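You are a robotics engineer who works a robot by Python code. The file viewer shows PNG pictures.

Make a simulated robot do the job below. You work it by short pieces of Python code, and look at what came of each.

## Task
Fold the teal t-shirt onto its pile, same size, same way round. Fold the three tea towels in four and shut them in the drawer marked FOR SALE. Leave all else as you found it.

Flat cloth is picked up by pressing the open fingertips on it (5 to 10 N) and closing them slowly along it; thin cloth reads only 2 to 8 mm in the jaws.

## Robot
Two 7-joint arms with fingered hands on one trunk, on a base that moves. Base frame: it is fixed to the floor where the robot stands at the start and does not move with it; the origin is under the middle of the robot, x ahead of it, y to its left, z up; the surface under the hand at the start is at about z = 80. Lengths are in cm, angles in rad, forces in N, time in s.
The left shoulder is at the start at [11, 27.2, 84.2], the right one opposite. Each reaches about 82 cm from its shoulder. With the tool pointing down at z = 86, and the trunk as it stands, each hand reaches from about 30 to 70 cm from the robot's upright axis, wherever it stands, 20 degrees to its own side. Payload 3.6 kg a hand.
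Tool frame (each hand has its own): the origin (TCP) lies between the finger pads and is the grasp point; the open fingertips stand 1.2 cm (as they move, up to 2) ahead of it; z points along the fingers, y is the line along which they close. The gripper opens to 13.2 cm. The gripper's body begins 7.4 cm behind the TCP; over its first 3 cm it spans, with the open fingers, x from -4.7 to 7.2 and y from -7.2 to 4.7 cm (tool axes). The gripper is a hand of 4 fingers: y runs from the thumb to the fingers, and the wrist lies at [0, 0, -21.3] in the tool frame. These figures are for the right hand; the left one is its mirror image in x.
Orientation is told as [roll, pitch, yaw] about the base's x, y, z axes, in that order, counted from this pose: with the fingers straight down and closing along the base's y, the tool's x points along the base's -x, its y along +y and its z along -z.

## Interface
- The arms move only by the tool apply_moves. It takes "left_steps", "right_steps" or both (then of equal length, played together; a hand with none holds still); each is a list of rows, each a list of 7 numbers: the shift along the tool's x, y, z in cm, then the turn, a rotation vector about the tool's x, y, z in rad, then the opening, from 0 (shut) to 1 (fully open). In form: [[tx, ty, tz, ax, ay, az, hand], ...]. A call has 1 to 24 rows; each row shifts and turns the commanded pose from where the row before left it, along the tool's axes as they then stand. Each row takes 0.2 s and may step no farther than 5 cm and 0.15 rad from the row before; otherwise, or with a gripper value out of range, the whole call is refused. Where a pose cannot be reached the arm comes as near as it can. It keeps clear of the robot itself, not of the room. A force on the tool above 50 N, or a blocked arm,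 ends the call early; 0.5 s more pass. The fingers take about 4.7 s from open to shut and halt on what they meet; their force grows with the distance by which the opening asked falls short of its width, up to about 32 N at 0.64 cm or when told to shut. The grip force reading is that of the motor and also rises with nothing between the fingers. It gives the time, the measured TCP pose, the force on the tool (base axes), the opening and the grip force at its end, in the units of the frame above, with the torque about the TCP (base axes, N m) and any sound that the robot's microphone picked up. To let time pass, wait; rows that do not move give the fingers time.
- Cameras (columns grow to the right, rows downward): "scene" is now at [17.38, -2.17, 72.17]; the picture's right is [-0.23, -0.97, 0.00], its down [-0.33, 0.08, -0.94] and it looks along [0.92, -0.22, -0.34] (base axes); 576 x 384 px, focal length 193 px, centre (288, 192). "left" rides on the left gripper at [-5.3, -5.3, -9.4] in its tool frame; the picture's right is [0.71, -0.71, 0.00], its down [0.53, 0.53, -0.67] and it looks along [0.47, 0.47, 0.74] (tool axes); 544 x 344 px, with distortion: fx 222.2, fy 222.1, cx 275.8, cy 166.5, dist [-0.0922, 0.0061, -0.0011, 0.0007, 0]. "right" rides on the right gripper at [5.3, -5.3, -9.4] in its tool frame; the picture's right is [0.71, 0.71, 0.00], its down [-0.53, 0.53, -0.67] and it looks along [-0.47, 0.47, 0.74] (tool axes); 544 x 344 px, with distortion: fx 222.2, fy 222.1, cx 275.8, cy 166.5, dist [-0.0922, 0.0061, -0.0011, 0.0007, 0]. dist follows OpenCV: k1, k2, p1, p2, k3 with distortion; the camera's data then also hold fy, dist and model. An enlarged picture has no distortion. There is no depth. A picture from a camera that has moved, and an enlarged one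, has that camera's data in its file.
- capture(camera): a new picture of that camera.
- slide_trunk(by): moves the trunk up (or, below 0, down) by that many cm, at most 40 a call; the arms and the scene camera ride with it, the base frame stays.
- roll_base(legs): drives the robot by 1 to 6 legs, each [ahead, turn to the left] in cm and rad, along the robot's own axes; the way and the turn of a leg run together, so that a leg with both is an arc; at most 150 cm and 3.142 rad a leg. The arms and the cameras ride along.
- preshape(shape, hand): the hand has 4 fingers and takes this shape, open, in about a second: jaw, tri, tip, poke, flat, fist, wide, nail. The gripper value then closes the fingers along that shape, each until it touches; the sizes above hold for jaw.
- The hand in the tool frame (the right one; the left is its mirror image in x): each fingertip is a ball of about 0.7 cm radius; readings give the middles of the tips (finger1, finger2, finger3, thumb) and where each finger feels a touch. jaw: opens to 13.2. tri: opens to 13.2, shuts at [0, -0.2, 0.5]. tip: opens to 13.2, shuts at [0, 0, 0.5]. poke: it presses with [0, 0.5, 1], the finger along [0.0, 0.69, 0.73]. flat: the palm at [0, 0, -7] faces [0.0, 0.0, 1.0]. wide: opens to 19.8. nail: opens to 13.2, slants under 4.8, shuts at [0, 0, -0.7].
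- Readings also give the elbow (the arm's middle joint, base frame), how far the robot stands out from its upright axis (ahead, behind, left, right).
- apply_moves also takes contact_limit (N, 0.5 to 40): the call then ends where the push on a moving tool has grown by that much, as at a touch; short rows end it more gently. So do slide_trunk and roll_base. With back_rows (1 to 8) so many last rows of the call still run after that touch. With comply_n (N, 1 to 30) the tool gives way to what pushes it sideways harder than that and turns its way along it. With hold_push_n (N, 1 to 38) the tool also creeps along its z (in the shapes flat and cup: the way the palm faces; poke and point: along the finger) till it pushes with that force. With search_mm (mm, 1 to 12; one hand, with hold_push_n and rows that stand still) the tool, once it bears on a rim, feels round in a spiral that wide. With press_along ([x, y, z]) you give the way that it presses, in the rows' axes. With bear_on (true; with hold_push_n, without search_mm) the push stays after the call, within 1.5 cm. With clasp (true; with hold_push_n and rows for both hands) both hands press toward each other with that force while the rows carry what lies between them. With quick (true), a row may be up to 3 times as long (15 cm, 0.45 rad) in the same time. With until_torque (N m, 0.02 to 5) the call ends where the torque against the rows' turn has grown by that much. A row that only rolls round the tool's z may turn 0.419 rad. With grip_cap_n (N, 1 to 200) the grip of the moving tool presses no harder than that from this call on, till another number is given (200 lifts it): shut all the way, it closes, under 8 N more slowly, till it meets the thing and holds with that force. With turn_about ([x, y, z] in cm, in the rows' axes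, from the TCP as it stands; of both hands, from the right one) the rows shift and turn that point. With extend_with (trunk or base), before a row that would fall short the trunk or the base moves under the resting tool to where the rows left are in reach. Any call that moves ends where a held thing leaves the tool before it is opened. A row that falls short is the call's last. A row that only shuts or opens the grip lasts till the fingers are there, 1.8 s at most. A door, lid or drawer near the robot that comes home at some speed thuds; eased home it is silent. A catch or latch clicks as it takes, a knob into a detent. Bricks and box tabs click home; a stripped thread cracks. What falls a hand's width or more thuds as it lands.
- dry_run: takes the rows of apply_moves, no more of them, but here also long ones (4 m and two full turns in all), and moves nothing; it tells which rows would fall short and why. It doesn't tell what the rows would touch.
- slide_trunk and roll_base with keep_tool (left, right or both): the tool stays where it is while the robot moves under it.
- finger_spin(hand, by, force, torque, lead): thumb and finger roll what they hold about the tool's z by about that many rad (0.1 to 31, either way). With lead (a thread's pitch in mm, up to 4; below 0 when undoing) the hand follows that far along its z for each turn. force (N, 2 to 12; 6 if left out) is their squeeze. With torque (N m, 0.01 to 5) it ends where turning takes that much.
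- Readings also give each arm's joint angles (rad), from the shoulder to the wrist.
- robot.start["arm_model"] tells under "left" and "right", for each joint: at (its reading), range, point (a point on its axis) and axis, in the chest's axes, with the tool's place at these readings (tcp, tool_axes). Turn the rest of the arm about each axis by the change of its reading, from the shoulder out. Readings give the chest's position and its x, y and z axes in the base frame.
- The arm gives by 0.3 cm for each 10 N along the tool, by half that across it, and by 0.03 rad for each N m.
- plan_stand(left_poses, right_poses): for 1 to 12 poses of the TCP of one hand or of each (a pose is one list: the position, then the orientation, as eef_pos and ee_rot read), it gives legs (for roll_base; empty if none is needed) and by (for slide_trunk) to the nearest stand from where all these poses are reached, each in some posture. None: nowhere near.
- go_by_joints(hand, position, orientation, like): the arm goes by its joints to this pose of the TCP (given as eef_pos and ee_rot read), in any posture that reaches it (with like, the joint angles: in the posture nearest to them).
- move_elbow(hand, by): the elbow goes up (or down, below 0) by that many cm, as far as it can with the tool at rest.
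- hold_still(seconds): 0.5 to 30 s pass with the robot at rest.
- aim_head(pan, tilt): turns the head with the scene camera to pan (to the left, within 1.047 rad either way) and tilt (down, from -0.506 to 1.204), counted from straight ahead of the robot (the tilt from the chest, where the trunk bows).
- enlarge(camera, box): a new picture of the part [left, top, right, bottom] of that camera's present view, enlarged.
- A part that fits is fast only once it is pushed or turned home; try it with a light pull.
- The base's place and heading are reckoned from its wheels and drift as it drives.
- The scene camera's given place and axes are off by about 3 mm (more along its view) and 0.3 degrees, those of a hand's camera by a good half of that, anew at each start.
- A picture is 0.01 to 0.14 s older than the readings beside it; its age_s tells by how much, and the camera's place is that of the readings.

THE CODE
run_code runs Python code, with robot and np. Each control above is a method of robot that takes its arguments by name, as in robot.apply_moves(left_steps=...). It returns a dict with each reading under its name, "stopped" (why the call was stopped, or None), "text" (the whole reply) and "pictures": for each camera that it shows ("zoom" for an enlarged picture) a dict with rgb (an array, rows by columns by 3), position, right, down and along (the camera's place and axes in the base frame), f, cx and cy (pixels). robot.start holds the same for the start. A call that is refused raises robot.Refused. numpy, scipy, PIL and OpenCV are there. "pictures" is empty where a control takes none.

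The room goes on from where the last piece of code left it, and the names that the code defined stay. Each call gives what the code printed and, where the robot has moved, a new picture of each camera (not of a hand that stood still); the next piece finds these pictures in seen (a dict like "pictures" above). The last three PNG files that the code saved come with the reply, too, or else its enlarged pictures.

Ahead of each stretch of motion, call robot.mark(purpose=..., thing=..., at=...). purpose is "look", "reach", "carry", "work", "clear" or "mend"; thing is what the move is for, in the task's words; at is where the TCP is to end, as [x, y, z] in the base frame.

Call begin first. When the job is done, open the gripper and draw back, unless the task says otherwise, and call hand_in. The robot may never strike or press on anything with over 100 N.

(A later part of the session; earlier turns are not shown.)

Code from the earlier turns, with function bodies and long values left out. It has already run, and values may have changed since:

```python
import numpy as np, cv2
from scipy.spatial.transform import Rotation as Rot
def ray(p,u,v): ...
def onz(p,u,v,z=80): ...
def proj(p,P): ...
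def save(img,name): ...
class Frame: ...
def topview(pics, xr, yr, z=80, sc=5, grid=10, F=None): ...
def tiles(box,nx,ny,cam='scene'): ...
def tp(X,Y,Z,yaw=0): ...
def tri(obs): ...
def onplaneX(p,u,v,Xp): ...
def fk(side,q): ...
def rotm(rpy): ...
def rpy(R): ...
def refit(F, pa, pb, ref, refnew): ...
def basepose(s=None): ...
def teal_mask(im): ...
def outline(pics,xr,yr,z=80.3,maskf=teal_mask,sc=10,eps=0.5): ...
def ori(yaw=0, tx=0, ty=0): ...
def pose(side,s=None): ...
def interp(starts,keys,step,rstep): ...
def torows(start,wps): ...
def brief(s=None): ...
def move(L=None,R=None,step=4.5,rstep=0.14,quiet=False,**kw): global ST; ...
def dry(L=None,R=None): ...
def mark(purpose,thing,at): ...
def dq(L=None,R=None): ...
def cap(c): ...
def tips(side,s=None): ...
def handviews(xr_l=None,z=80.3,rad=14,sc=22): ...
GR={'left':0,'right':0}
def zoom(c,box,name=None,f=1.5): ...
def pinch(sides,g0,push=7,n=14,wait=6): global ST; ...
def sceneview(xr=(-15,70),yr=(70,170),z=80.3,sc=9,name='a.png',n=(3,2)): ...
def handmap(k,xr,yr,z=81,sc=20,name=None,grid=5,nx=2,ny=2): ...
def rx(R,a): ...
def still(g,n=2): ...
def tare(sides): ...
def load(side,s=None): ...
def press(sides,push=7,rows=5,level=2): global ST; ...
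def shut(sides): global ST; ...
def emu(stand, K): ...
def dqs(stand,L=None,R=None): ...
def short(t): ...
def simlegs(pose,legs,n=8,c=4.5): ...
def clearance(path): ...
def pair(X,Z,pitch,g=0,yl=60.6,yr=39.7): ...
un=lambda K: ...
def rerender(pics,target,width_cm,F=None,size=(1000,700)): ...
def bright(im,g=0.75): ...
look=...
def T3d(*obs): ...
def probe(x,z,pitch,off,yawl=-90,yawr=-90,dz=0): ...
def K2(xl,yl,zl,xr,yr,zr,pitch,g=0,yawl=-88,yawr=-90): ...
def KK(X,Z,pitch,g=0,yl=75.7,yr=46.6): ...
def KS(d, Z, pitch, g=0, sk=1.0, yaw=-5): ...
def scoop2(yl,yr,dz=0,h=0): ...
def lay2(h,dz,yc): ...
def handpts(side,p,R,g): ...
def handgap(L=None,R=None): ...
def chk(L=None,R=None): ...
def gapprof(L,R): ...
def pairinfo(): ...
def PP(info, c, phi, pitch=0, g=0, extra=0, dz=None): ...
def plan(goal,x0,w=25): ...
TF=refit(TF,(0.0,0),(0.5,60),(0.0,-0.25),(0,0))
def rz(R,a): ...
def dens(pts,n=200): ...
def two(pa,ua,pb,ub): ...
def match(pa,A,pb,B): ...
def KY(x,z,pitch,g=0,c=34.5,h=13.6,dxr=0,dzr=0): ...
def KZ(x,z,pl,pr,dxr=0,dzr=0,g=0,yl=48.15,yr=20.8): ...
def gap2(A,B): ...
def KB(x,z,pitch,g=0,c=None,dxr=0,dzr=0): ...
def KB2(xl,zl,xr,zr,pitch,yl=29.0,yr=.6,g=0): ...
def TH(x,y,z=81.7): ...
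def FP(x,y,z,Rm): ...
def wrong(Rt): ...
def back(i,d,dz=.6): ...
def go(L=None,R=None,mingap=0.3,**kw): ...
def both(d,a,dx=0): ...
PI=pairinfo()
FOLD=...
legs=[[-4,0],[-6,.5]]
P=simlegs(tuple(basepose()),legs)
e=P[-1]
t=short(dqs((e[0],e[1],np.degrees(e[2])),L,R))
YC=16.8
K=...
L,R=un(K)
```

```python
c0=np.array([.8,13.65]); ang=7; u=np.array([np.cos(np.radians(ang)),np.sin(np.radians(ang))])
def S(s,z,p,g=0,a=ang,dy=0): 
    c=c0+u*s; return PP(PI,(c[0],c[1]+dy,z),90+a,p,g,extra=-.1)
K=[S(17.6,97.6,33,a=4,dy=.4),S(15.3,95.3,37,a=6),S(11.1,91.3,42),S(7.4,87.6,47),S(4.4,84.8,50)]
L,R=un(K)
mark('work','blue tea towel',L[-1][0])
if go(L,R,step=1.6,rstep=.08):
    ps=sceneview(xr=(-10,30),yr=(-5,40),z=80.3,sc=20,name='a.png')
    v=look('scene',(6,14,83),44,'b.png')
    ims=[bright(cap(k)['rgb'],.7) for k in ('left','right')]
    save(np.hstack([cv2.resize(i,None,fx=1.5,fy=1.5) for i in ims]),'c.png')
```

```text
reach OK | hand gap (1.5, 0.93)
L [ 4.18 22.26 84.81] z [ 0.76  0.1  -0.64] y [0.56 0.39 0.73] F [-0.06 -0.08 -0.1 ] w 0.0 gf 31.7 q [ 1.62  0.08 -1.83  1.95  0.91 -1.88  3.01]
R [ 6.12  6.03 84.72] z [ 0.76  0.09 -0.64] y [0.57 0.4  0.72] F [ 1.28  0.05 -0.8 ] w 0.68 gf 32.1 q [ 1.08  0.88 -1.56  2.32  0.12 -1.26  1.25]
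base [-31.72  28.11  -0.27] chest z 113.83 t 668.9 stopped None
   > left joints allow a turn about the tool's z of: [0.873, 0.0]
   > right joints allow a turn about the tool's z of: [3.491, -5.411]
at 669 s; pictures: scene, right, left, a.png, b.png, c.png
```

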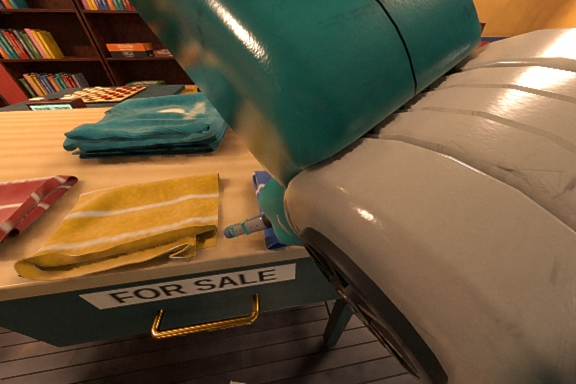

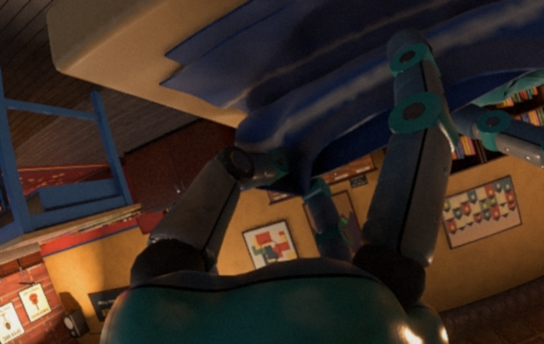

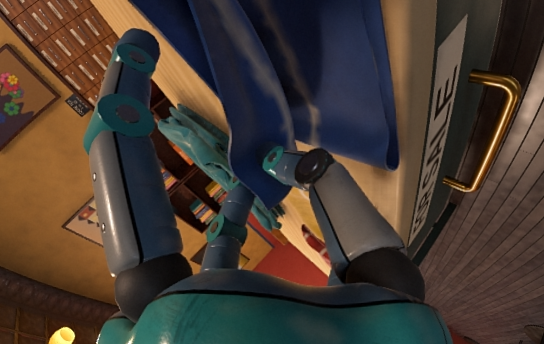

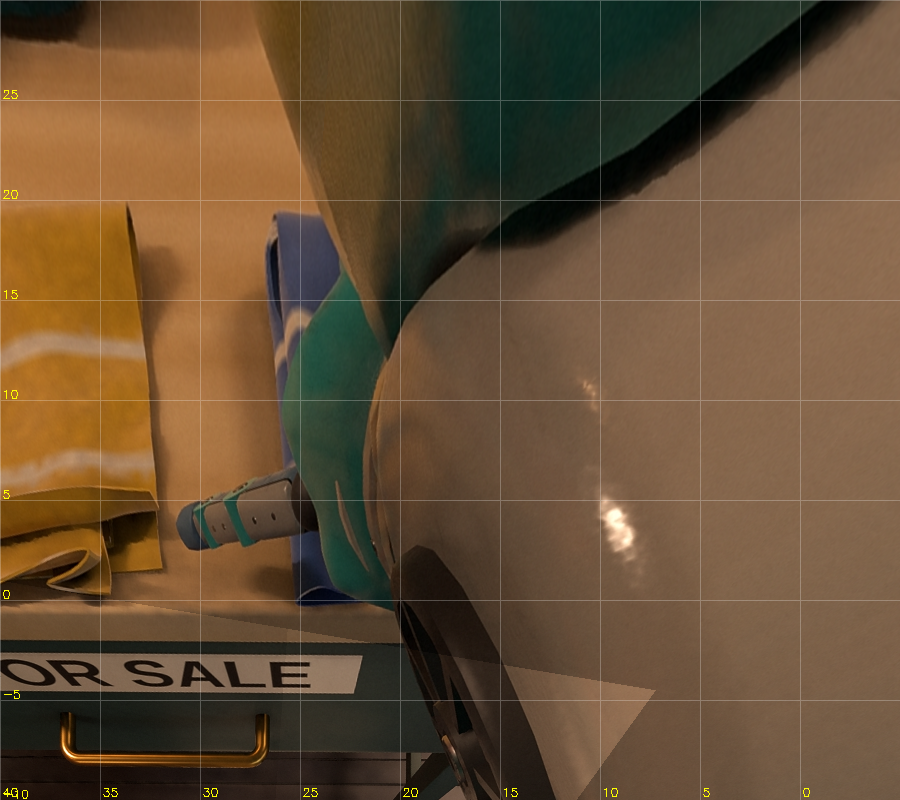

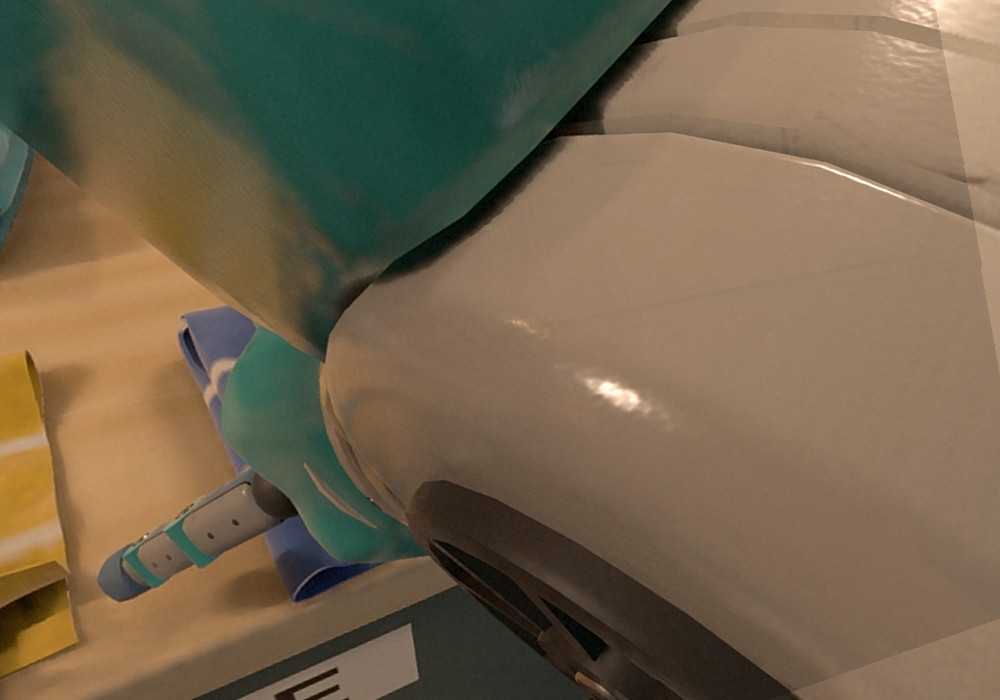

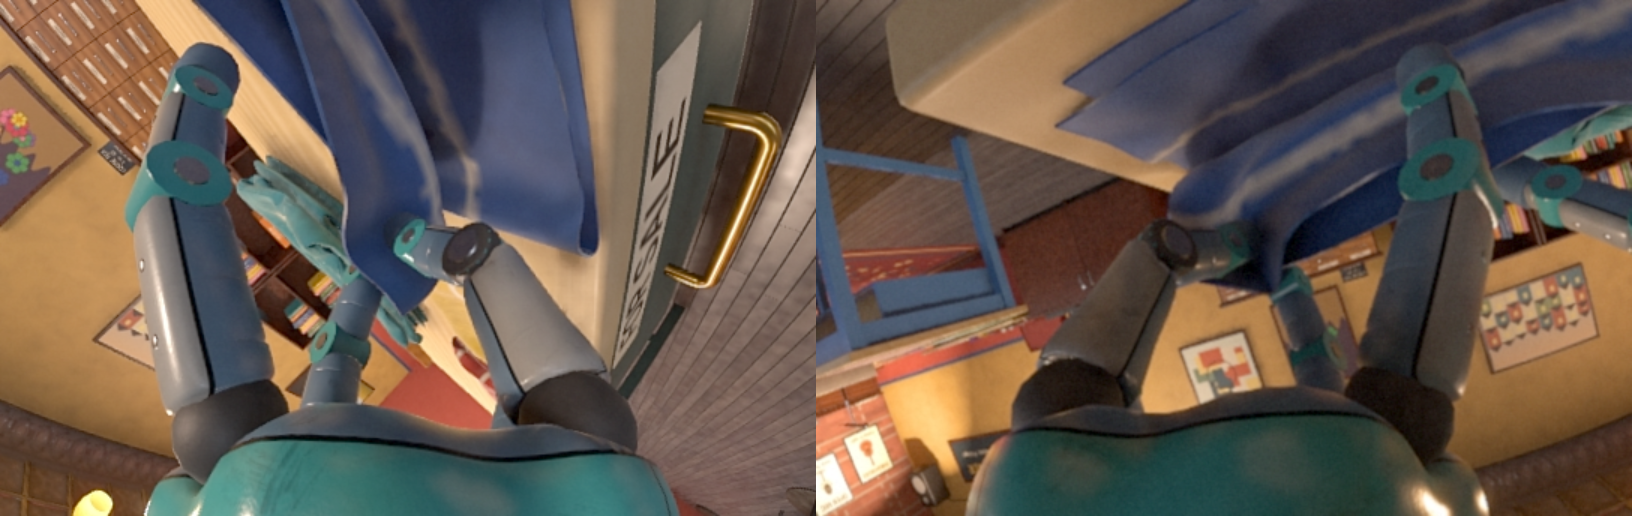

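```python
pL=cap('left'); pR=cap('right')
print('lower left',TF.t(onz(pL,397,168,80.3)),'crease at stripe',TF.t(onz(pL,315,146,80.5)))
print('lower right',TF.t(onz(pR,165,56,80.15)),TF.t(onz(pR,160,84,80.4)),'table corner',TF.t(onz(pR,58,70,80)))
for K in ([S(3.1,84.3,50),S(3.1,84.3,50,.18),S(0,84.2,48,.18),S(-2,86,42,.18)],[S(3.1,84.0,46),S(3.1,84.0,46,.18),S(0,83.8,42,.18),S(-2,86,35,.18)]):
    L,R=un(K); print(chk(L,R))
```

```text
lower left [-0.19 25.61 80.3 ] crease at stripe [ 6.44 26.72 80.5 ]
lower right [ 1.39  4.12 80.15] [ 2.45  2.94 80.4 ] table corner [-0.59  1.2  80.  ]
reach l:4:the arm would meet the robot:2.4 | hand gap (1.5, 0.86)
False
reach l:4:the arm would meet the robot:2.3 | hand gap (1.5, 0.88)
False
at 669 s; pictures: scene
```

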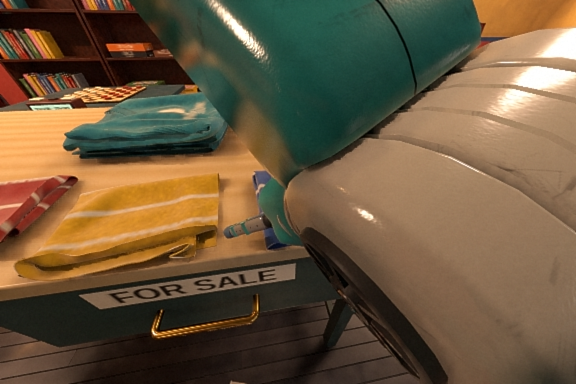

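```python
K=[S(3.0,84.2,49,dy=.3),S(2.8,84.0,47,dy=.3)]
K2=[S(2.8,84.0,47,.18,dy=.3)]
K3=[S(1.2,83.9,45,.18,dy=.3),S(-.2,83.9,42,.18,dy=.3)]
L,R=un(K+K2+K3)
if chk(L,R):
    move(*un(K),step=1.2,rstep=.06,quiet=True)
    mark('clear','blue tea towel',L[-1][0])
    ST=robot.apply_moves(left_steps=still(.18,1),right_steps=still(.18,1)); GR['left']=GR['right']=.18
    move(*un(K3),step=1.0,rstep=.06)
    ims=[bright(cap(k)['rgb'],.7) for k in ('left','right')]
    save(np.hstack([cv2.resize(i,None,fx=1.5,fy=1.5) for i in ims]),'c.png')
```

```text
reach OK | hand gap (1.5, 0.86)
L [-0.43 22.   83.89] z [ 0.66  0.08 -0.75] y [0.66 0.41 0.63] F [ 0.08 -0.06  0.  ] w 2.36 gf 0.1 q [ 1.52  0.07 -1.73  2.    0.93 -1.91  3.01]
R [ 1.59  5.79 83.92] z [ 0.66  0.08 -0.75] y [0.66 0.41 0.63] F [ 1.    0.01 -0.6 ] w 2.28 gf 0.1 q [ 1.08  0.91 -1.57  2.42  0.26 -1.33  1.23]
base [-31.72  28.11  -0.27] chest z 113.82 t 672.6 stopped None
   > left joints allow a turn about the tool's z of: [1.222, 0.0]
   > right joints allow a turn about the tool's z of: [3.491, -5.411]
at 673 s; pictures: scene, right, left, c.png
```

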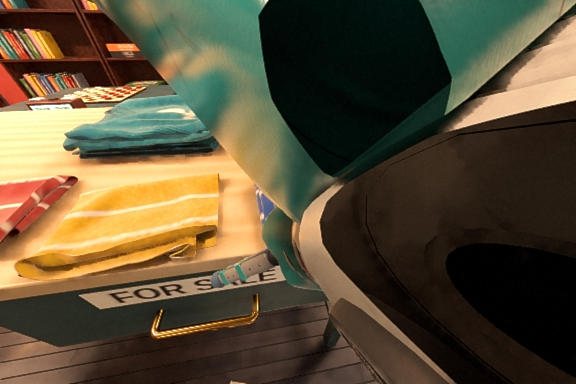

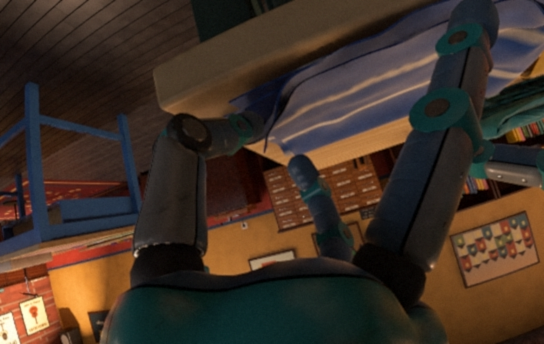

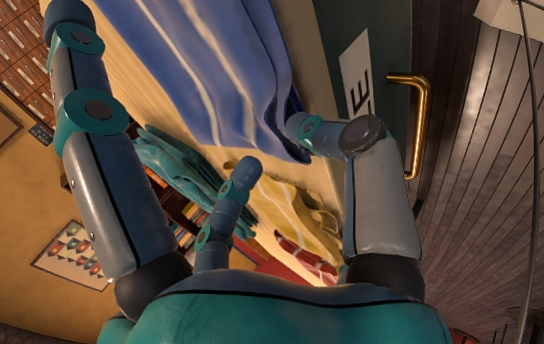

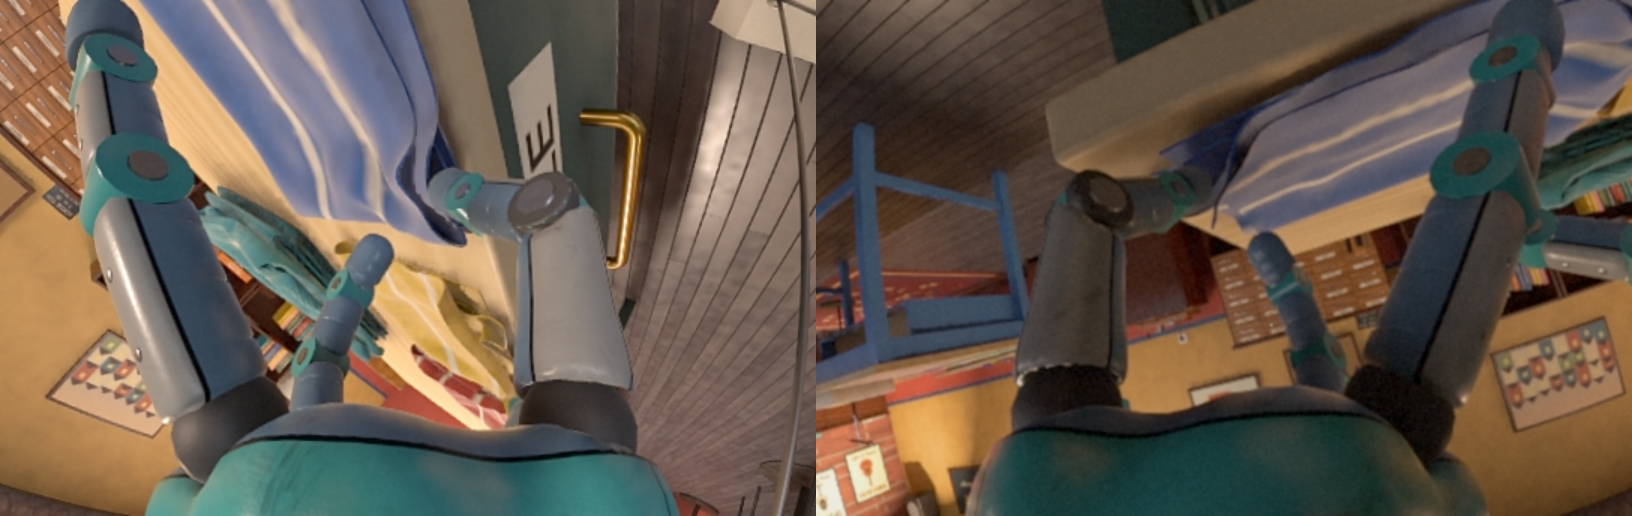

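```python
from scipy.optimize import least_squares
AM=robot.start['arm_model']
def fkc(side,q):
    m=AM[side]; Rr_=np.eye(3); t_=np.zeros(3); pts=[]
    for i in range(7):
        a=np.array(m['axis'][i]); a=a/np.linalg.norm(a); p=np.array(m['point'][i]); pts.append(Rr_@p+t_)
        Ri=Rot.from_rotvec(a*(q[i]-m['at'][i])).as_matrix(); t_=t_+Rr_@(p-Ri@p); Rr_=Rr_@Ri
    return Rr_@np.array(m['tcp'])+t_, Rr_@np.array(m['tool_axes']).T, np.array(pts)
def chest(stand=None):
    C=TF.R.T@np.array(ST['chest axes']).T; c=TF.t(ST['chest position'])
    if stand is None: return c,C
    b=basepose(); Rz=Rot.from_euler('z',np.radians(stand[2])-b[2]).as_matrix()
    c=Rz@(c-[b[0],b[1],0])+[stand[0],stand[1],0]; c[2]=stand[3]
    return c,Rz@C
def fkw(side,q,stand=None):
    c,C=chest(stand); p,Rm,pts=fkc(side,q); return C@p+c,C@Rm,pts@C.T+c
for k in ('left','right'):
    p,Rm,pts=fkw(k,ST[k+'_joint angles']); print(p,pose(k)[0],np.round(Rot.from_matrix(Rm.T@pose(k)[1]).magnitude(),3),pts[3],TF.t(ST[k+'_elbow']),pts[1])
def ikw(side,p,Rm,stand,q0,wq=.6):
    rg=np.array(AM[side]['range']); q0=np.clip(q0,rg[:,0]+.01,rg[:,1]-.01)
    def f(q):
        a,A,_=fkw(side,q,stand); return np.r_[a-p,30*Rot.from_matrix(A.T@Rm).as_rotvec(),wq*.1*(q-q0)]
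    r=least_squares(f,q0,bounds=(rg[:,0],rg[:,1])); return r.x,np.linalg.norm(r.fun[:6])
def show(side,items,stand,q0):
    for nm,p,Rm in items:
        best=None
        for q7 in (-2.5,0,2.5):
            q=np.array(q0,float); q[6]=q7; x,e=ikw(side,np.array(p,float),Rm,stand,q)
            if best is None or e<best[1]-.05: best=(x,e)
        print(' ',side,nm,np.round(best[0],2),'err %.1f'%best[1],'elbow',np.round(fkw(side,best[0],stand)[2][3]))
qn=[1.5,.7,-1.5,1.4,1.6,-1.3,0]
for stand in ((-54,44,0,98),):
    print(stand)
    show('left',[('red0',(12,82,82),ori(0)),('red180',(12,82,82),ori(-180)),('yel0',(9,55,82),ori(0)),('yel180',(9,55,82),ori(-180)),('hi0',(9,55,107),ori(0)),('st0',(-12,38,84),ori(0)),('end0',(-12,57,61),ori(0)),('st180',(-12,38,84),ori(180)),('end180',(-12,55,61),ori(180))],stand,qn)
    show('right',[('blue0',(9,25,82),ori(7)),('hi',(9,20,107),ori(0)),('st0',(-12,14,84),ori(0)),('end0',(-12,33,61),ori(0))],stand,qn)
```

```text
[-0.49 22.04 84.09] [-0.43 22.   83.89] 0.004 [  6.49  37.43 110.01] [  6.54  37.46 110.  ] [-19.6   53.86 115.65]
[ 1.47  5.8  84.08] [ 1.59  5.79 83.92] 0.003 [-16.31 -23.84 106.43] [-16.23 -23.87 106.51] [-34.5    0.26 114.84]
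(-54, 44, 0, 98)
  left red0 [ 1.6   0.57 -1.54  0.19  1.84 -1.57  1.51] err 1.4 elbow [-18.  77. 102.]
  left red180 [ 1.6   0.57 -1.53  0.19  1.82 -1.57 -1.64] err 1.4 elbow [-18.  77. 102.]
  left yel0 [ 1.73  0.14 -1.47  0.19  1.8  -1.59  1.95] err 0.3 elbow [-19.  63. 102.]
  left yel180 [ 1.73  0.15 -1.47  0.19  1.79 -1.59 -1.19] err 0.3 elbow [-19.  63. 102.]
  left hi0 [ 2.1   0.28 -1.55  0.19  1.97 -1.87  1.95] err 5.3 elbow [-22.  64. 114.]
  left st0 [ 2.11  0.28 -1.76  1.35  2.19 -1.22  2.86] err 0.0 elbow [-22.  64. 114.]
  left end0 [ 1.05  0.62 -1.25  1.71  1.15 -1.46  2.84] err 0.0 elbow [-23.  83.  87.]
  left st180 [ 1.98  0.29 -1.59  1.35  2.   -1.34 -0.2 ] err 0.0 elbow [-20.  65. 111.]
  left end180 [ 1.17  0.59 -1.39  1.68  1.23 -1.37 -0.24] err 0.0 elbow [-21.  82.  89.]
  right blue0 [ 1.66  0.51 -1.47  0.66  1.78 -1.55 -1.22] err 0.0 elbow [-18.  14. 103.]
  right hi [ 2.05  0.49 -1.57  0.19  1.89 -1.93 -1.42] err 3.5 elbow [-21.  18. 114.]
  right st0 [ 1.7   1.37 -1.55  2.    1.83 -1.4  -0.64] err 0.0 elbow [-31.  -7. 109.]
  right end0 [ 1.16  0.61 -1.38  1.7   1.23 -1.37 -0.24] err 0.0 elbow [-21.   6.  89.]
at 673 s; pictures: none, as the robot has not moved
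```

```python
def rel(f,l,z):
    b=basepose(); return np.array([b[0]+f*np.cos(b[2])-l*np.sin(b[2]),b[1]+f*np.sin(b[2])+l*np.cos(b[2]),z])
hd=np.degrees(basepose()[2])
pl,Rl=pose('left'); pr,Rr=pose('right')
L=[(pl+[1,2,4],rz(ori(-70,30,0),0),.25),(rel(38,10,98),ori(-55,12,0),.35),(rel(45,30,110),ori(hd),.41)]
R=[(pr+[0,-1,4],ori(-70,35,0),.25),(rel(42,-18,94),rz(ori(-50,35,0),hd/2),.3),(rel(46,-22,100),rz(ori(-45,35,0),hd),.3)]
print([np.round(k[0],1) for k in L],[np.round(k[0],1) for k in R])
mark('clear','blue tea towel',L[-1][0])
if go(L,R):
    v=look('scene',(9,14,81),36,'a.png')
    v=look('scene',(12,70,81),36,'b.png')
    ps=sceneview(xr=(-10,65),yr=(-5,95),z=80.5,sc=12,name='c.png')
```

```text
[array([ 0.6, 24. , 87.9]), array([ 7.6, 27.6, 98. ]), array([ 19.6,  45.1, 110. ])] [array([ 1.6,  4.8, 87.9]), array([ 4. , -0.4, 94. ]), array([  6.8,  -5.3, 100. ])]
reach l:1, 2, 3:the arm would meet the robot:4.4 | hand gap (2.2, 0.0)
NOT MOVED
at 673 s; pictures: scene
```

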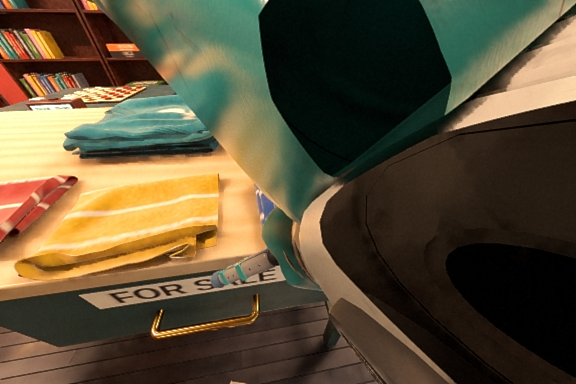

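```python
L=[(pl+[1.5,.5,2.2],ori(-70,30,3),.2),(pl+[6,3,5],ori(-70,20,0),.25),(rel(44,14,97),ori(-55,10,0),.35),(rel(46,30,108),ori(hd),.41)]
R=[(pr+[0,-.5,2.2],ori(-68,40,3),.2),(pr+[1,-3,5],ori(-65,35,0),.25),(rel(44,-18,94),rz(ori(-50,35,0),hd/2),.3),(rel(46,-22,100),rz(ori(-45,35,0),hd),.3)]
mark('clear','blue tea towel',L[-1][0])
if go(L,R):
    v=look('scene',(9,14,81),36,'a.png')
    v=look('scene',(12,70,81),36,'b.png')
    ps=sceneview(xr=(-10,65),yr=(-5,95),z=80.5,sc=12,name='c.png')
```

```text
reach OK | hand gap (2.0, 0.0)
L [ 20.65  44.8  108.09] z [ 0. -0. -1.] y [0.26 0.96 0.  ] F [ 0.24 -0.18  0.3 ] w 5.32 gf 0.0 q [ 1.6   1.24 -1.16  1.74  1.84 -1.74  2.46]
R [  6.78  -5.37 100.01] z [ 0.56 -0.14 -0.82] y [0.74 0.53 0.41] F [ 1.    0.01 -0.2 ] w 3.72 gf 0.1 q [ 1.53  1.24 -1.37  2.33  1.07 -1.33  0.74]
base [-31.72  28.11  -0.27] chest z 113.89 t 675.7 stopped None
   > left joints allow a turn about the tool's z of: [5.411, -0.524]
   > right joints allow a turn about the tool's z of: [2.618, -4.189]
at 676 s; pictures: scene, right, left, a.png, b.png, c.png
```

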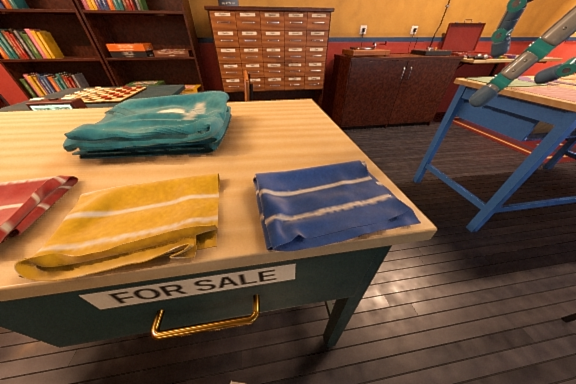

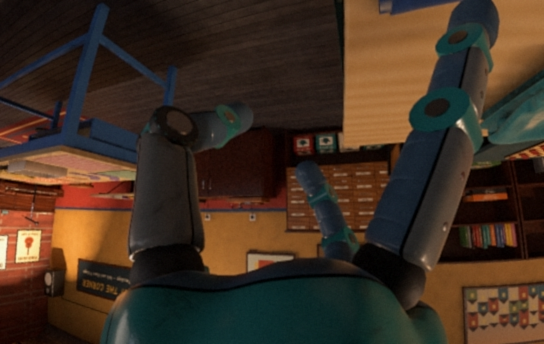

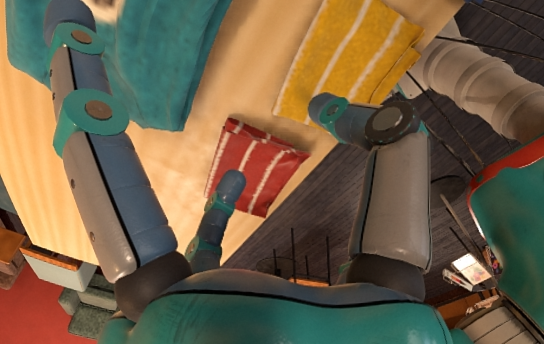

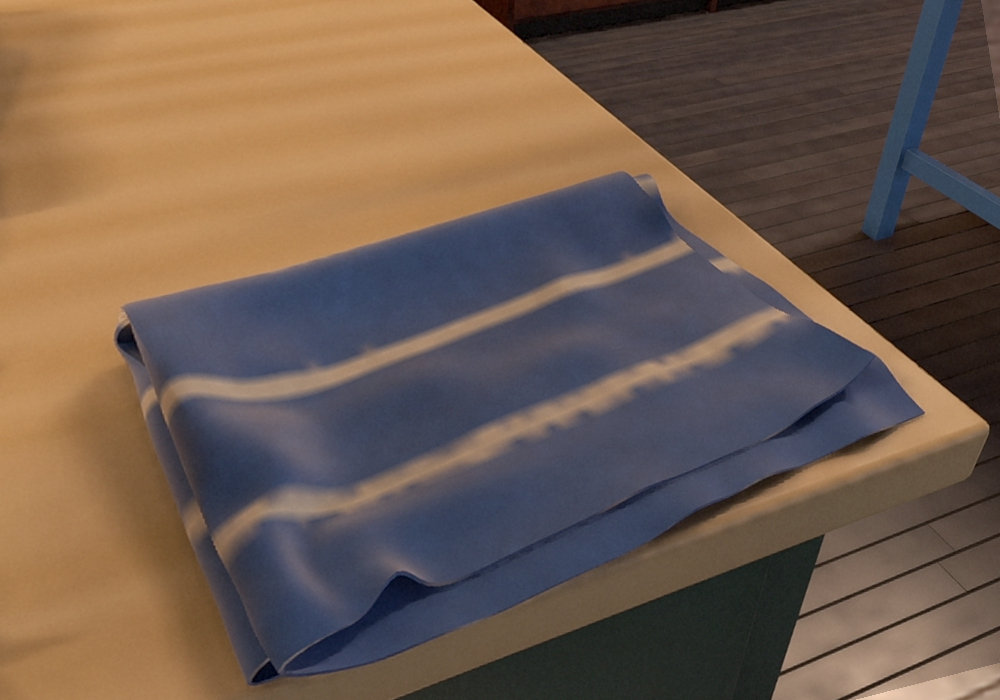

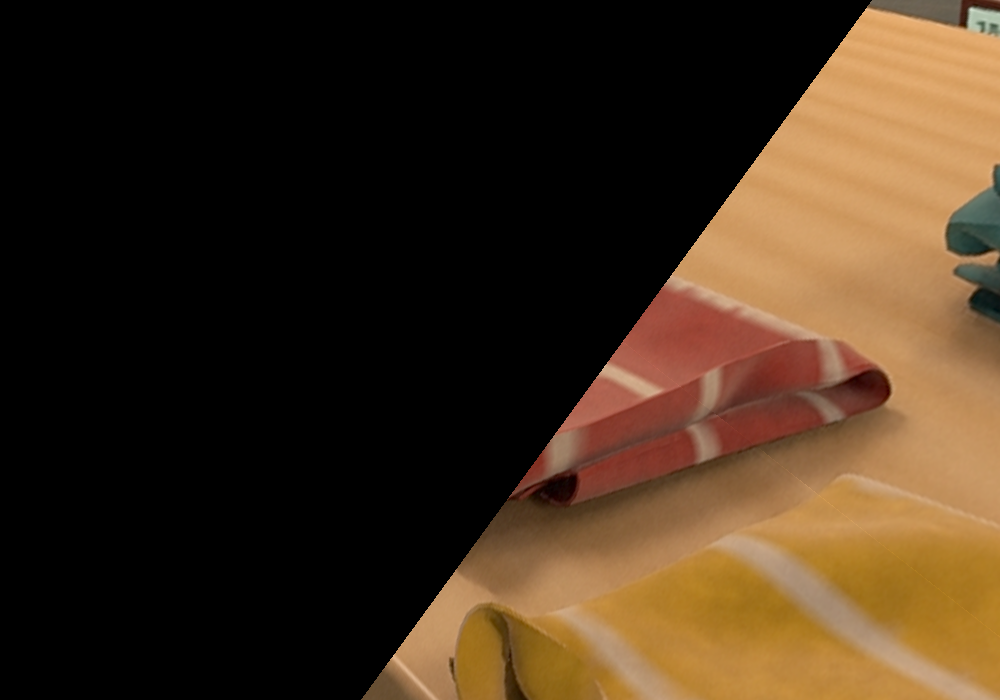

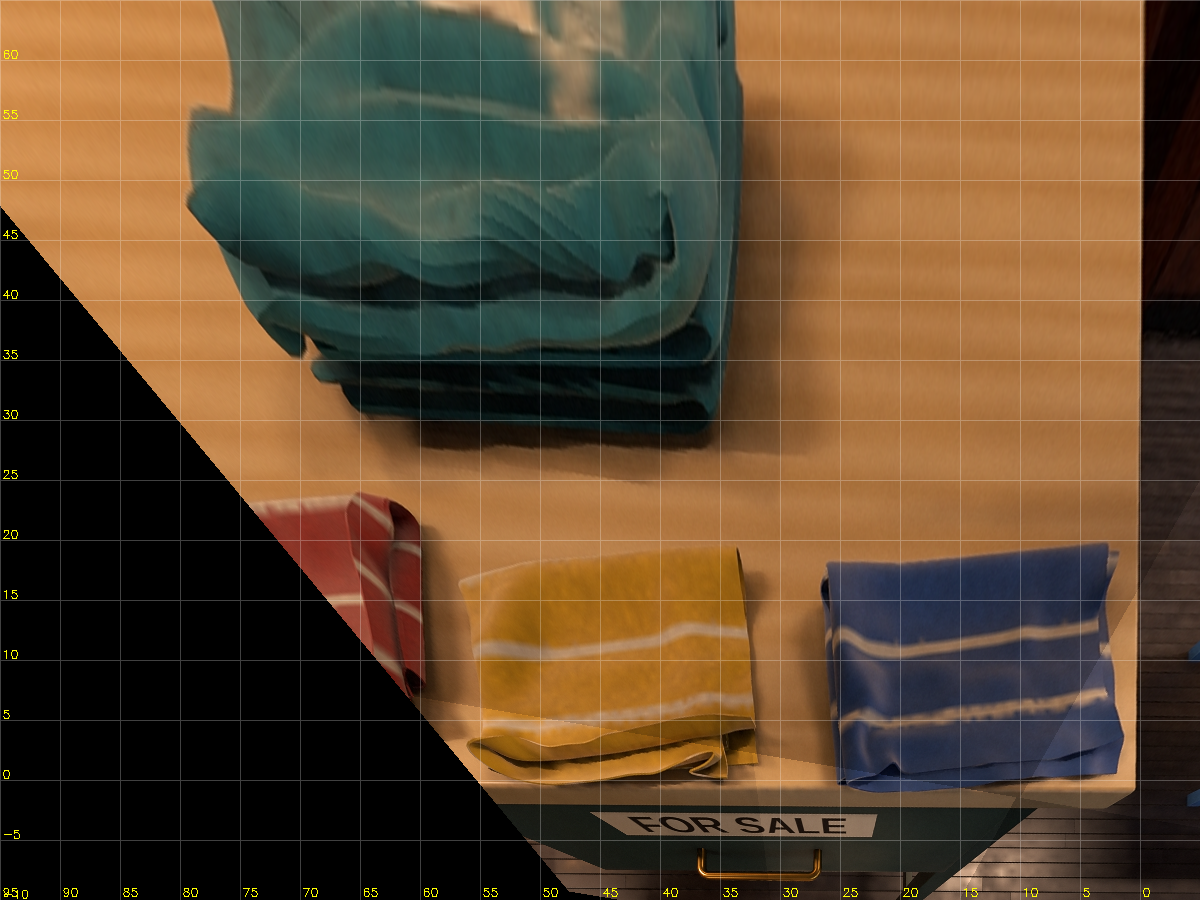

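```python
z=robot.enlarge(camera='left',box=[195,105,325,225])['pictures']['zoom']; save(bright(z['rgb'],.8),'a.png')
z=robot.enlarge(camera='left',box=[265,0,435,135])['pictures']['zoom']; save(bright(z['rgb'],.8),'b.png')
v=look('scene',(12,61,81),18,'c.png')
```

```text
at 676 s; pictures: a.png, b.png, c.png
```

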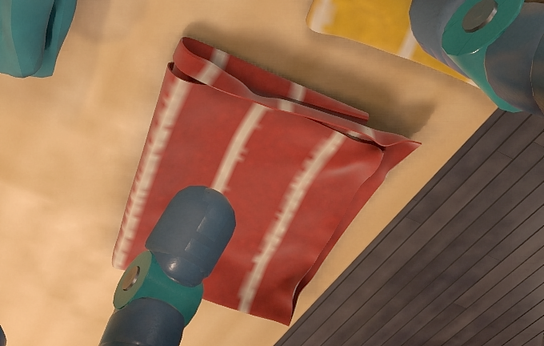

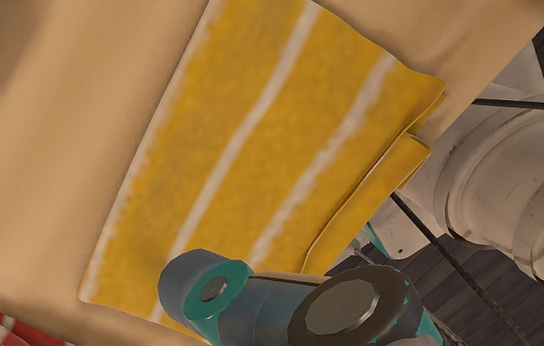

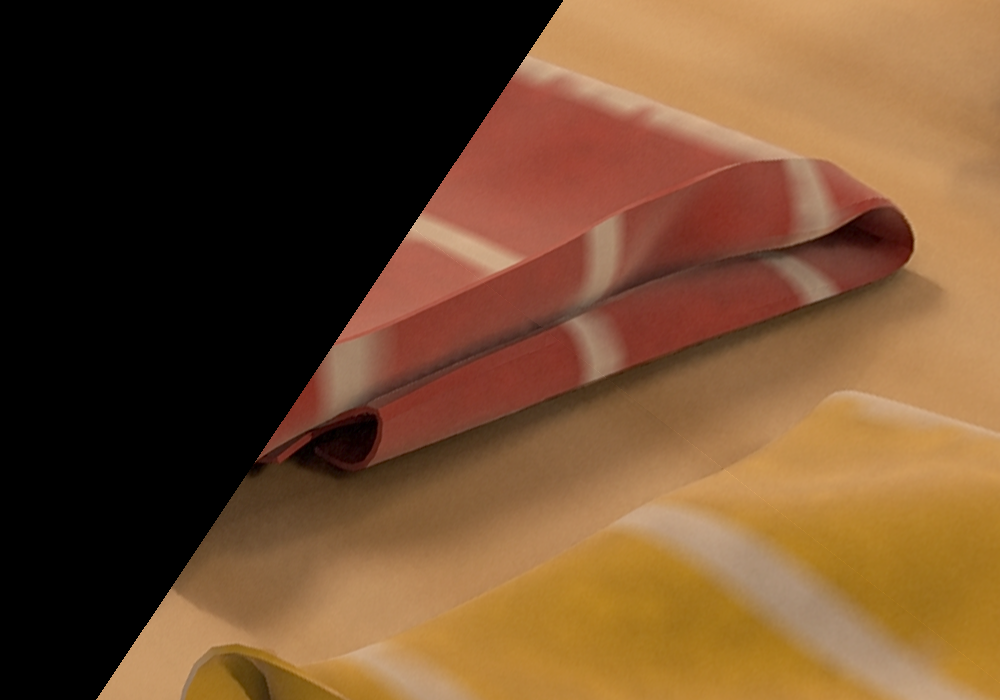

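```python
v=look('scene',(38,51,85),48,'a.png',size=(1200,700))
z=robot.enlarge(camera='left',box=[0,0,240,160])['pictures']['zoom']; save(cv2.resize(bright(z['rgb'],.8),None,fx=2,fy=2),'b.png')
p=cap('scene')
u,v_=proj(p,TF.w(np.array([[30,51,80],[30,51,84],[30,51,88],[30,51,90]]))); print(u,v_)
z=robot.enlarge(camera='scene',box=[55,80,245,175])['pictures']['zoom']
im=cv2.resize(bright(z['rgb'],.8),None,fx=2,fy=2)
for zz in (80,82,84,86,88,90):
    u,v_=proj(z,TF.w(np.array([[30,33.5,zz],[30,69,zz]]))); cv2.line(im,(int(u[0]*2),int(v_[0]*2)),(int(u[1]*2),int(v_[1]*2)),(255,255,0),1)
save(im,'c.png')
```

```text
[147.66 139.46 130.24 125.18] [157.56 141.64 123.75 113.95]
at 676 s; pictures: a.png, b.png, c.png
```

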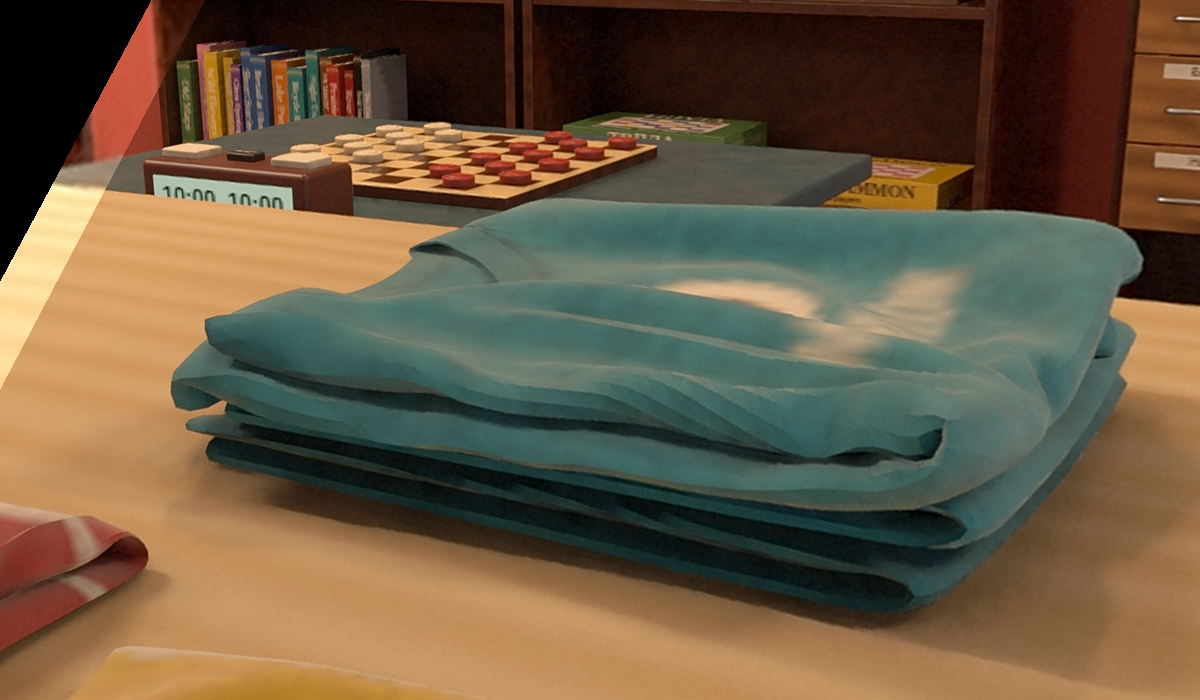

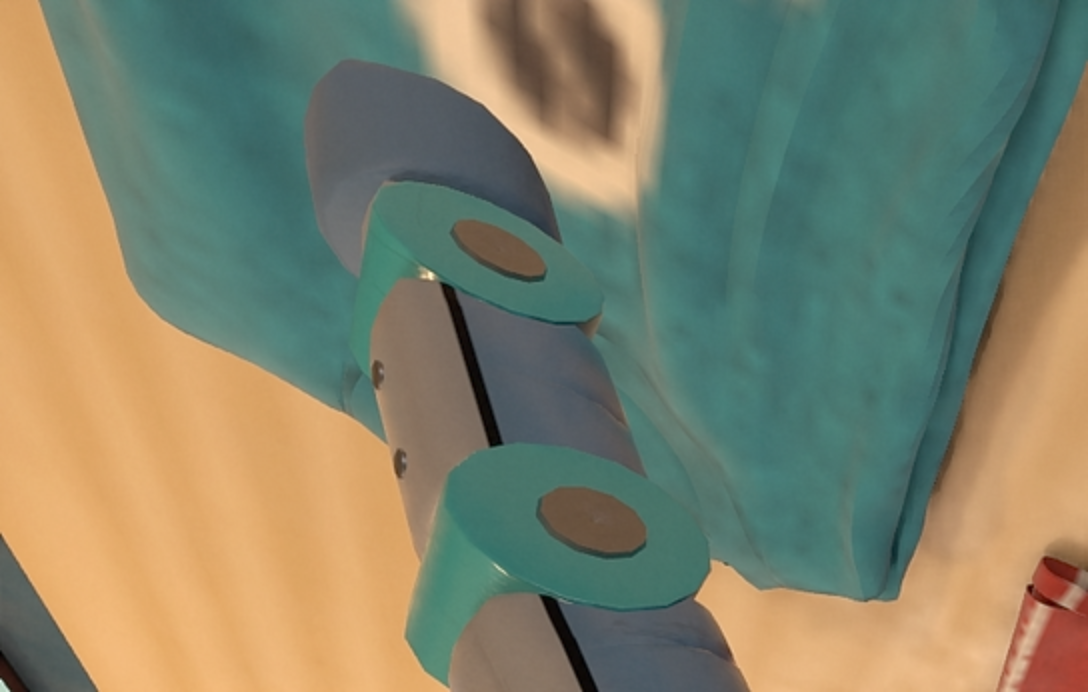

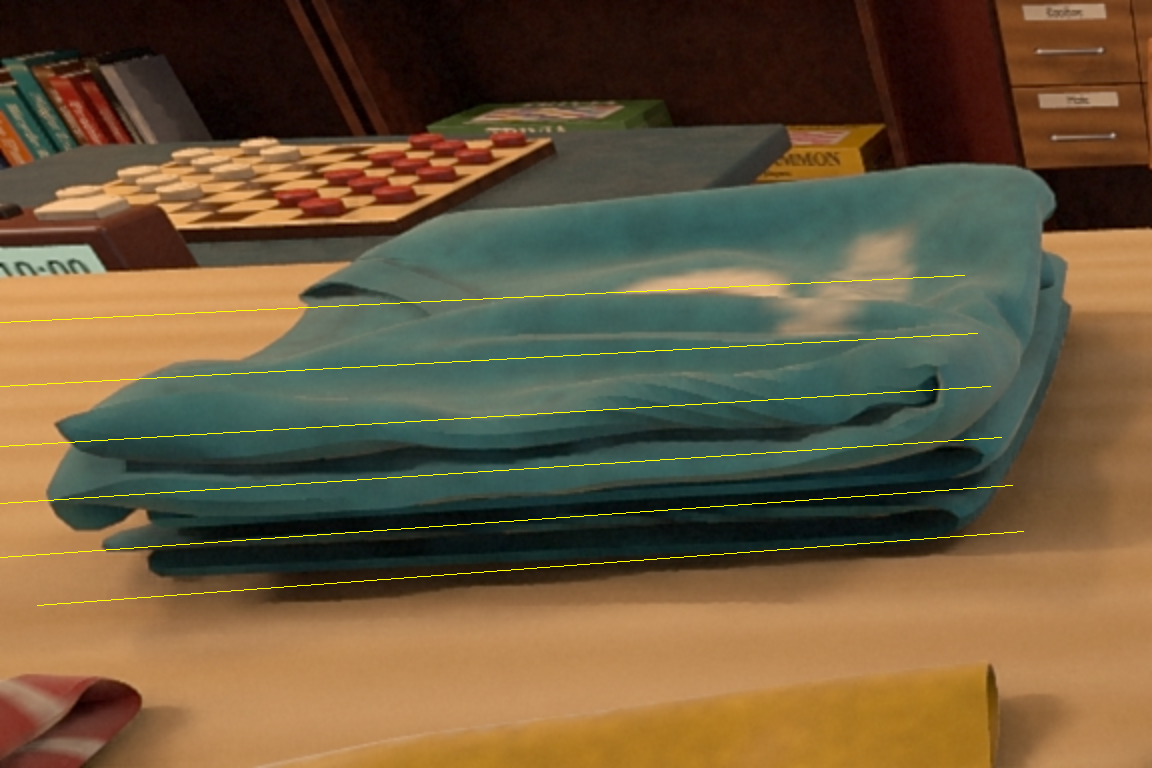

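```python
HB=np.array([-3,36.75,66.])
def HG(D,pitch,yaw=-45,back=0,g=0):
    Rm=ori(yaw,pitch,0); return (HB+[-D,0,0]+Rm[:,2]*(.7-back),Rm,g)
for X in (-62,-64,-66):
  for cz in (100,104):
    for yaw in (-45,-135):
        R=[HG(0,45,yaw,12),HG(0,45,yaw,5),HG(0,45,yaw),HG(10,38,yaw),HG(20,28,yaw),HG(28,20,yaw),HG(28,20,yaw,5),HG(28,15,yaw,14)]
        print(X,cz,yaw,short(dqs((X,44,0,cz-113.9),None,R)))
legs=plan((-64,44,0),[[-18,-.5],[-18,.8]],w=30)
```

```text
-62 100 -45 OK
-62 100 -135 OK
-62 104 -45 OK
-62 104 -135 OK
-64 100 -45 OK
-64 100 -135 OK
-64 104 -45 OK
-64 104 -135 OK
-66 100 -45 OK
-66 100 -135 OK
-66 104 -45 OK
-66 104 -135 OK
[[-23.43, -0.53], [-13.64, 0.8]] end [-64.01  43.94  -0.  ] cost 56.2 clear (np.float64(15.9), np.float64(34.4)) minX -64.0
at 676 s; pictures: scene
```

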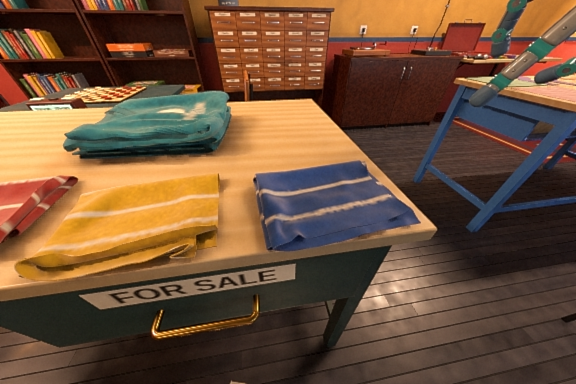

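```python
legs=plan((-62,44,0),[[-22,-.5],[-13,.8]],w=30)
mark('reach','drawer marked FOR SALE',(-16,22,86))
ST=robot.roll_base(legs=[[float(a),float(b)] for a,b in legs]); brief()
if not ST['stopped']:
    ST=robot.slide_trunk(by=-13); brief()
ps=sceneview(xr=(-10,45),yr=(-10,95),z=80,sc=11,name='a.png')
```

```text
[[-23.08, -0.58], [-12.29, 0.85]] end [-62.02  43.93  -0.  ] cost 57.4 clear (np.float64(15.9), np.float64(34.4)) minX -62.0
L [-16.68  73.28 108.09] z [ 0.  0. -1.] y [-0.02  1.    0.  ] F [-0.08  0.06  0.4 ] w 5.32 gf 0.1 q [ 1.6   1.23 -1.16  1.74  1.84 -1.75  2.45]
R [-15.91  21.38 100.03] z [ 0.57  0.01 -0.82] y [0.57 0.72 0.41] F [ 0.88  0.35 -0.5 ] w 3.72 gf 0.0 q [ 1.54  1.23 -1.37  2.33  1.07 -1.34  0.74]
base [-61.91  42.93   0.02] chest z 113.92 t 680.7 stopped None
L [-16.67  73.26  95.22] z [ 0.  0. -1.] y [-0.02  1.    0.  ] F [ 0.08 -0.06  0.1 ] w 5.32 gf 0.0 q [ 1.45  1.2  -0.82  1.8   1.75 -1.92  2.53]
R [-15.92  21.38  87.11] z [ 0.57  0.02 -0.82] y [0.57 0.71 0.41] F [ 0.46  0.28 -0.4 ] w 3.72 gf 0.0 q [ 1.25  1.17 -0.92  2.38  1.03 -1.6   0.64]
base [-61.92  42.92   0.02] chest z 100.85 t 682.9 stopped None
at 683 s; pictures: scene, right, left, a.png
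```

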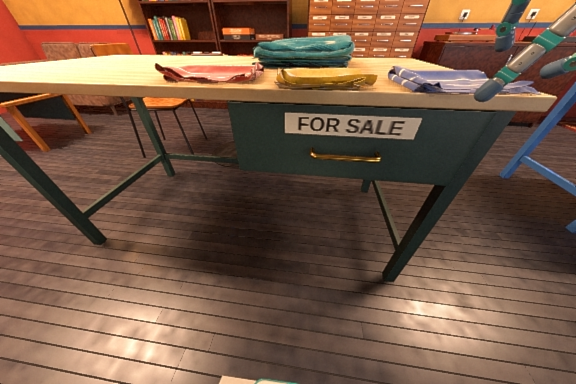

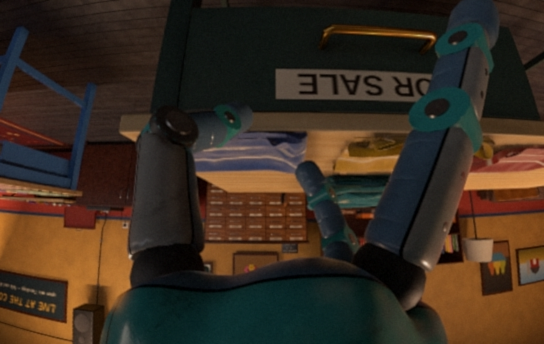

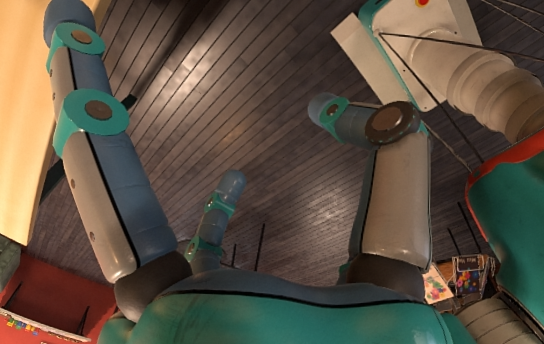

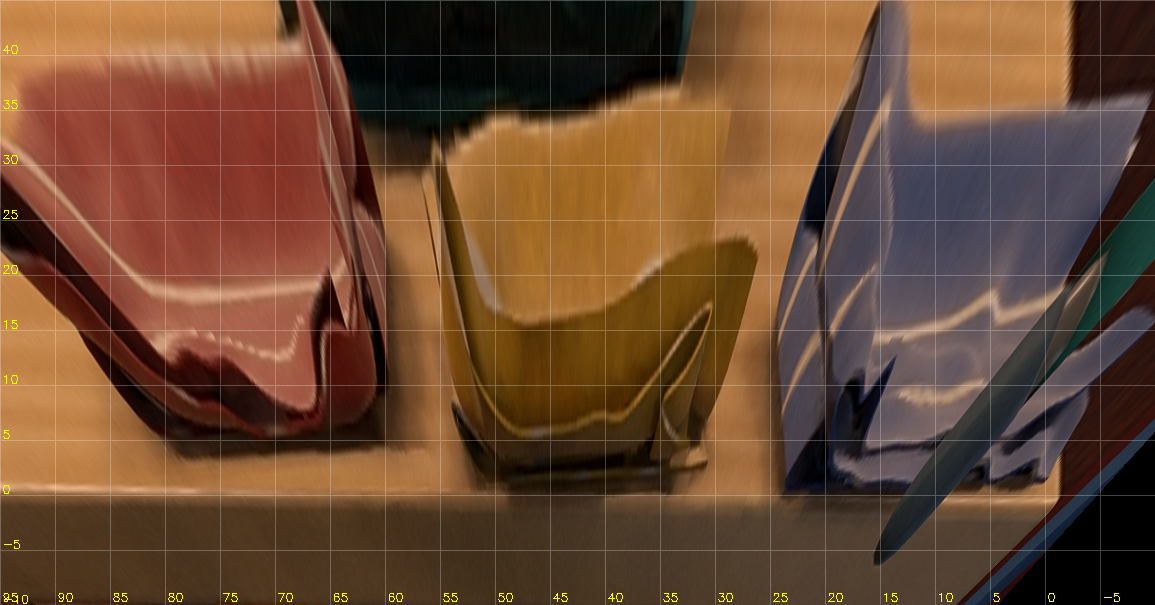

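```python
A=robot.enlarge(camera='scene',box=[275,105,425,180])['pictures']['zoom']
B=robot.enlarge(camera='right',box=[265,10,455,130])['pictures']['zoom']
def grid(p,s=2,g=.7,st=50):
    im=cv2.resize(bright(p['rgb'],g).astype(np.uint8),None,fx=s,fy=s,interpolation=cv2.INTER_CUBIC)
    for x in range(0,p['rgb'].shape[1],st):
        cv2.line(im,(int((x+.5)*s),0),(int((x+.5)*s),8),(255,255,0),1); cv2.putText(im,str(x),(int(x*s)+2,20),0,.4,(255,255,0))
    for y in range(0,p['rgb'].shape[0],st):
        cv2.line(im,(0,int((y+.5)*s)),(8,int((y+.5)*s)),(255,255,0),1); cv2.putText(im,str(y),(10,int(y*s)+5),0,.4,(255,255,0))
    return im
def over(p,pts,s=2,**kw):
    im=grid(p,s,**kw); u,v=proj(p,TF.w(np.array(pts,float)))
    for a,b in zip(u,v):
        if abs(a)<5000: cv2.circle(im,(int((a+.5)*s),int((b+.5)*s)),4,(255,0,255),1)
    return im
KP=[[-3,28.6,66],[-3,44.9,66],[1.7,28.6,66],[1.7,44.9,66],[0,0,80],[0,0,77.5],[1.7,66,57],[1.7,66,77],[0,30,80],[0,45,80],[0,100,80],[2.5,2.5,0],[2.5,157.5,0]]
save(over(A,KP),'a.png'); save(over(B,KP),'b.png'); save(over(cap('scene'),KP),'c.png'); print(A['rgb'].shape,B['rgb'].shape)
```

```text
(384, 576, 3) (346, 544, 3)
at 683 s; pictures: a.png, b.png, c.png
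```

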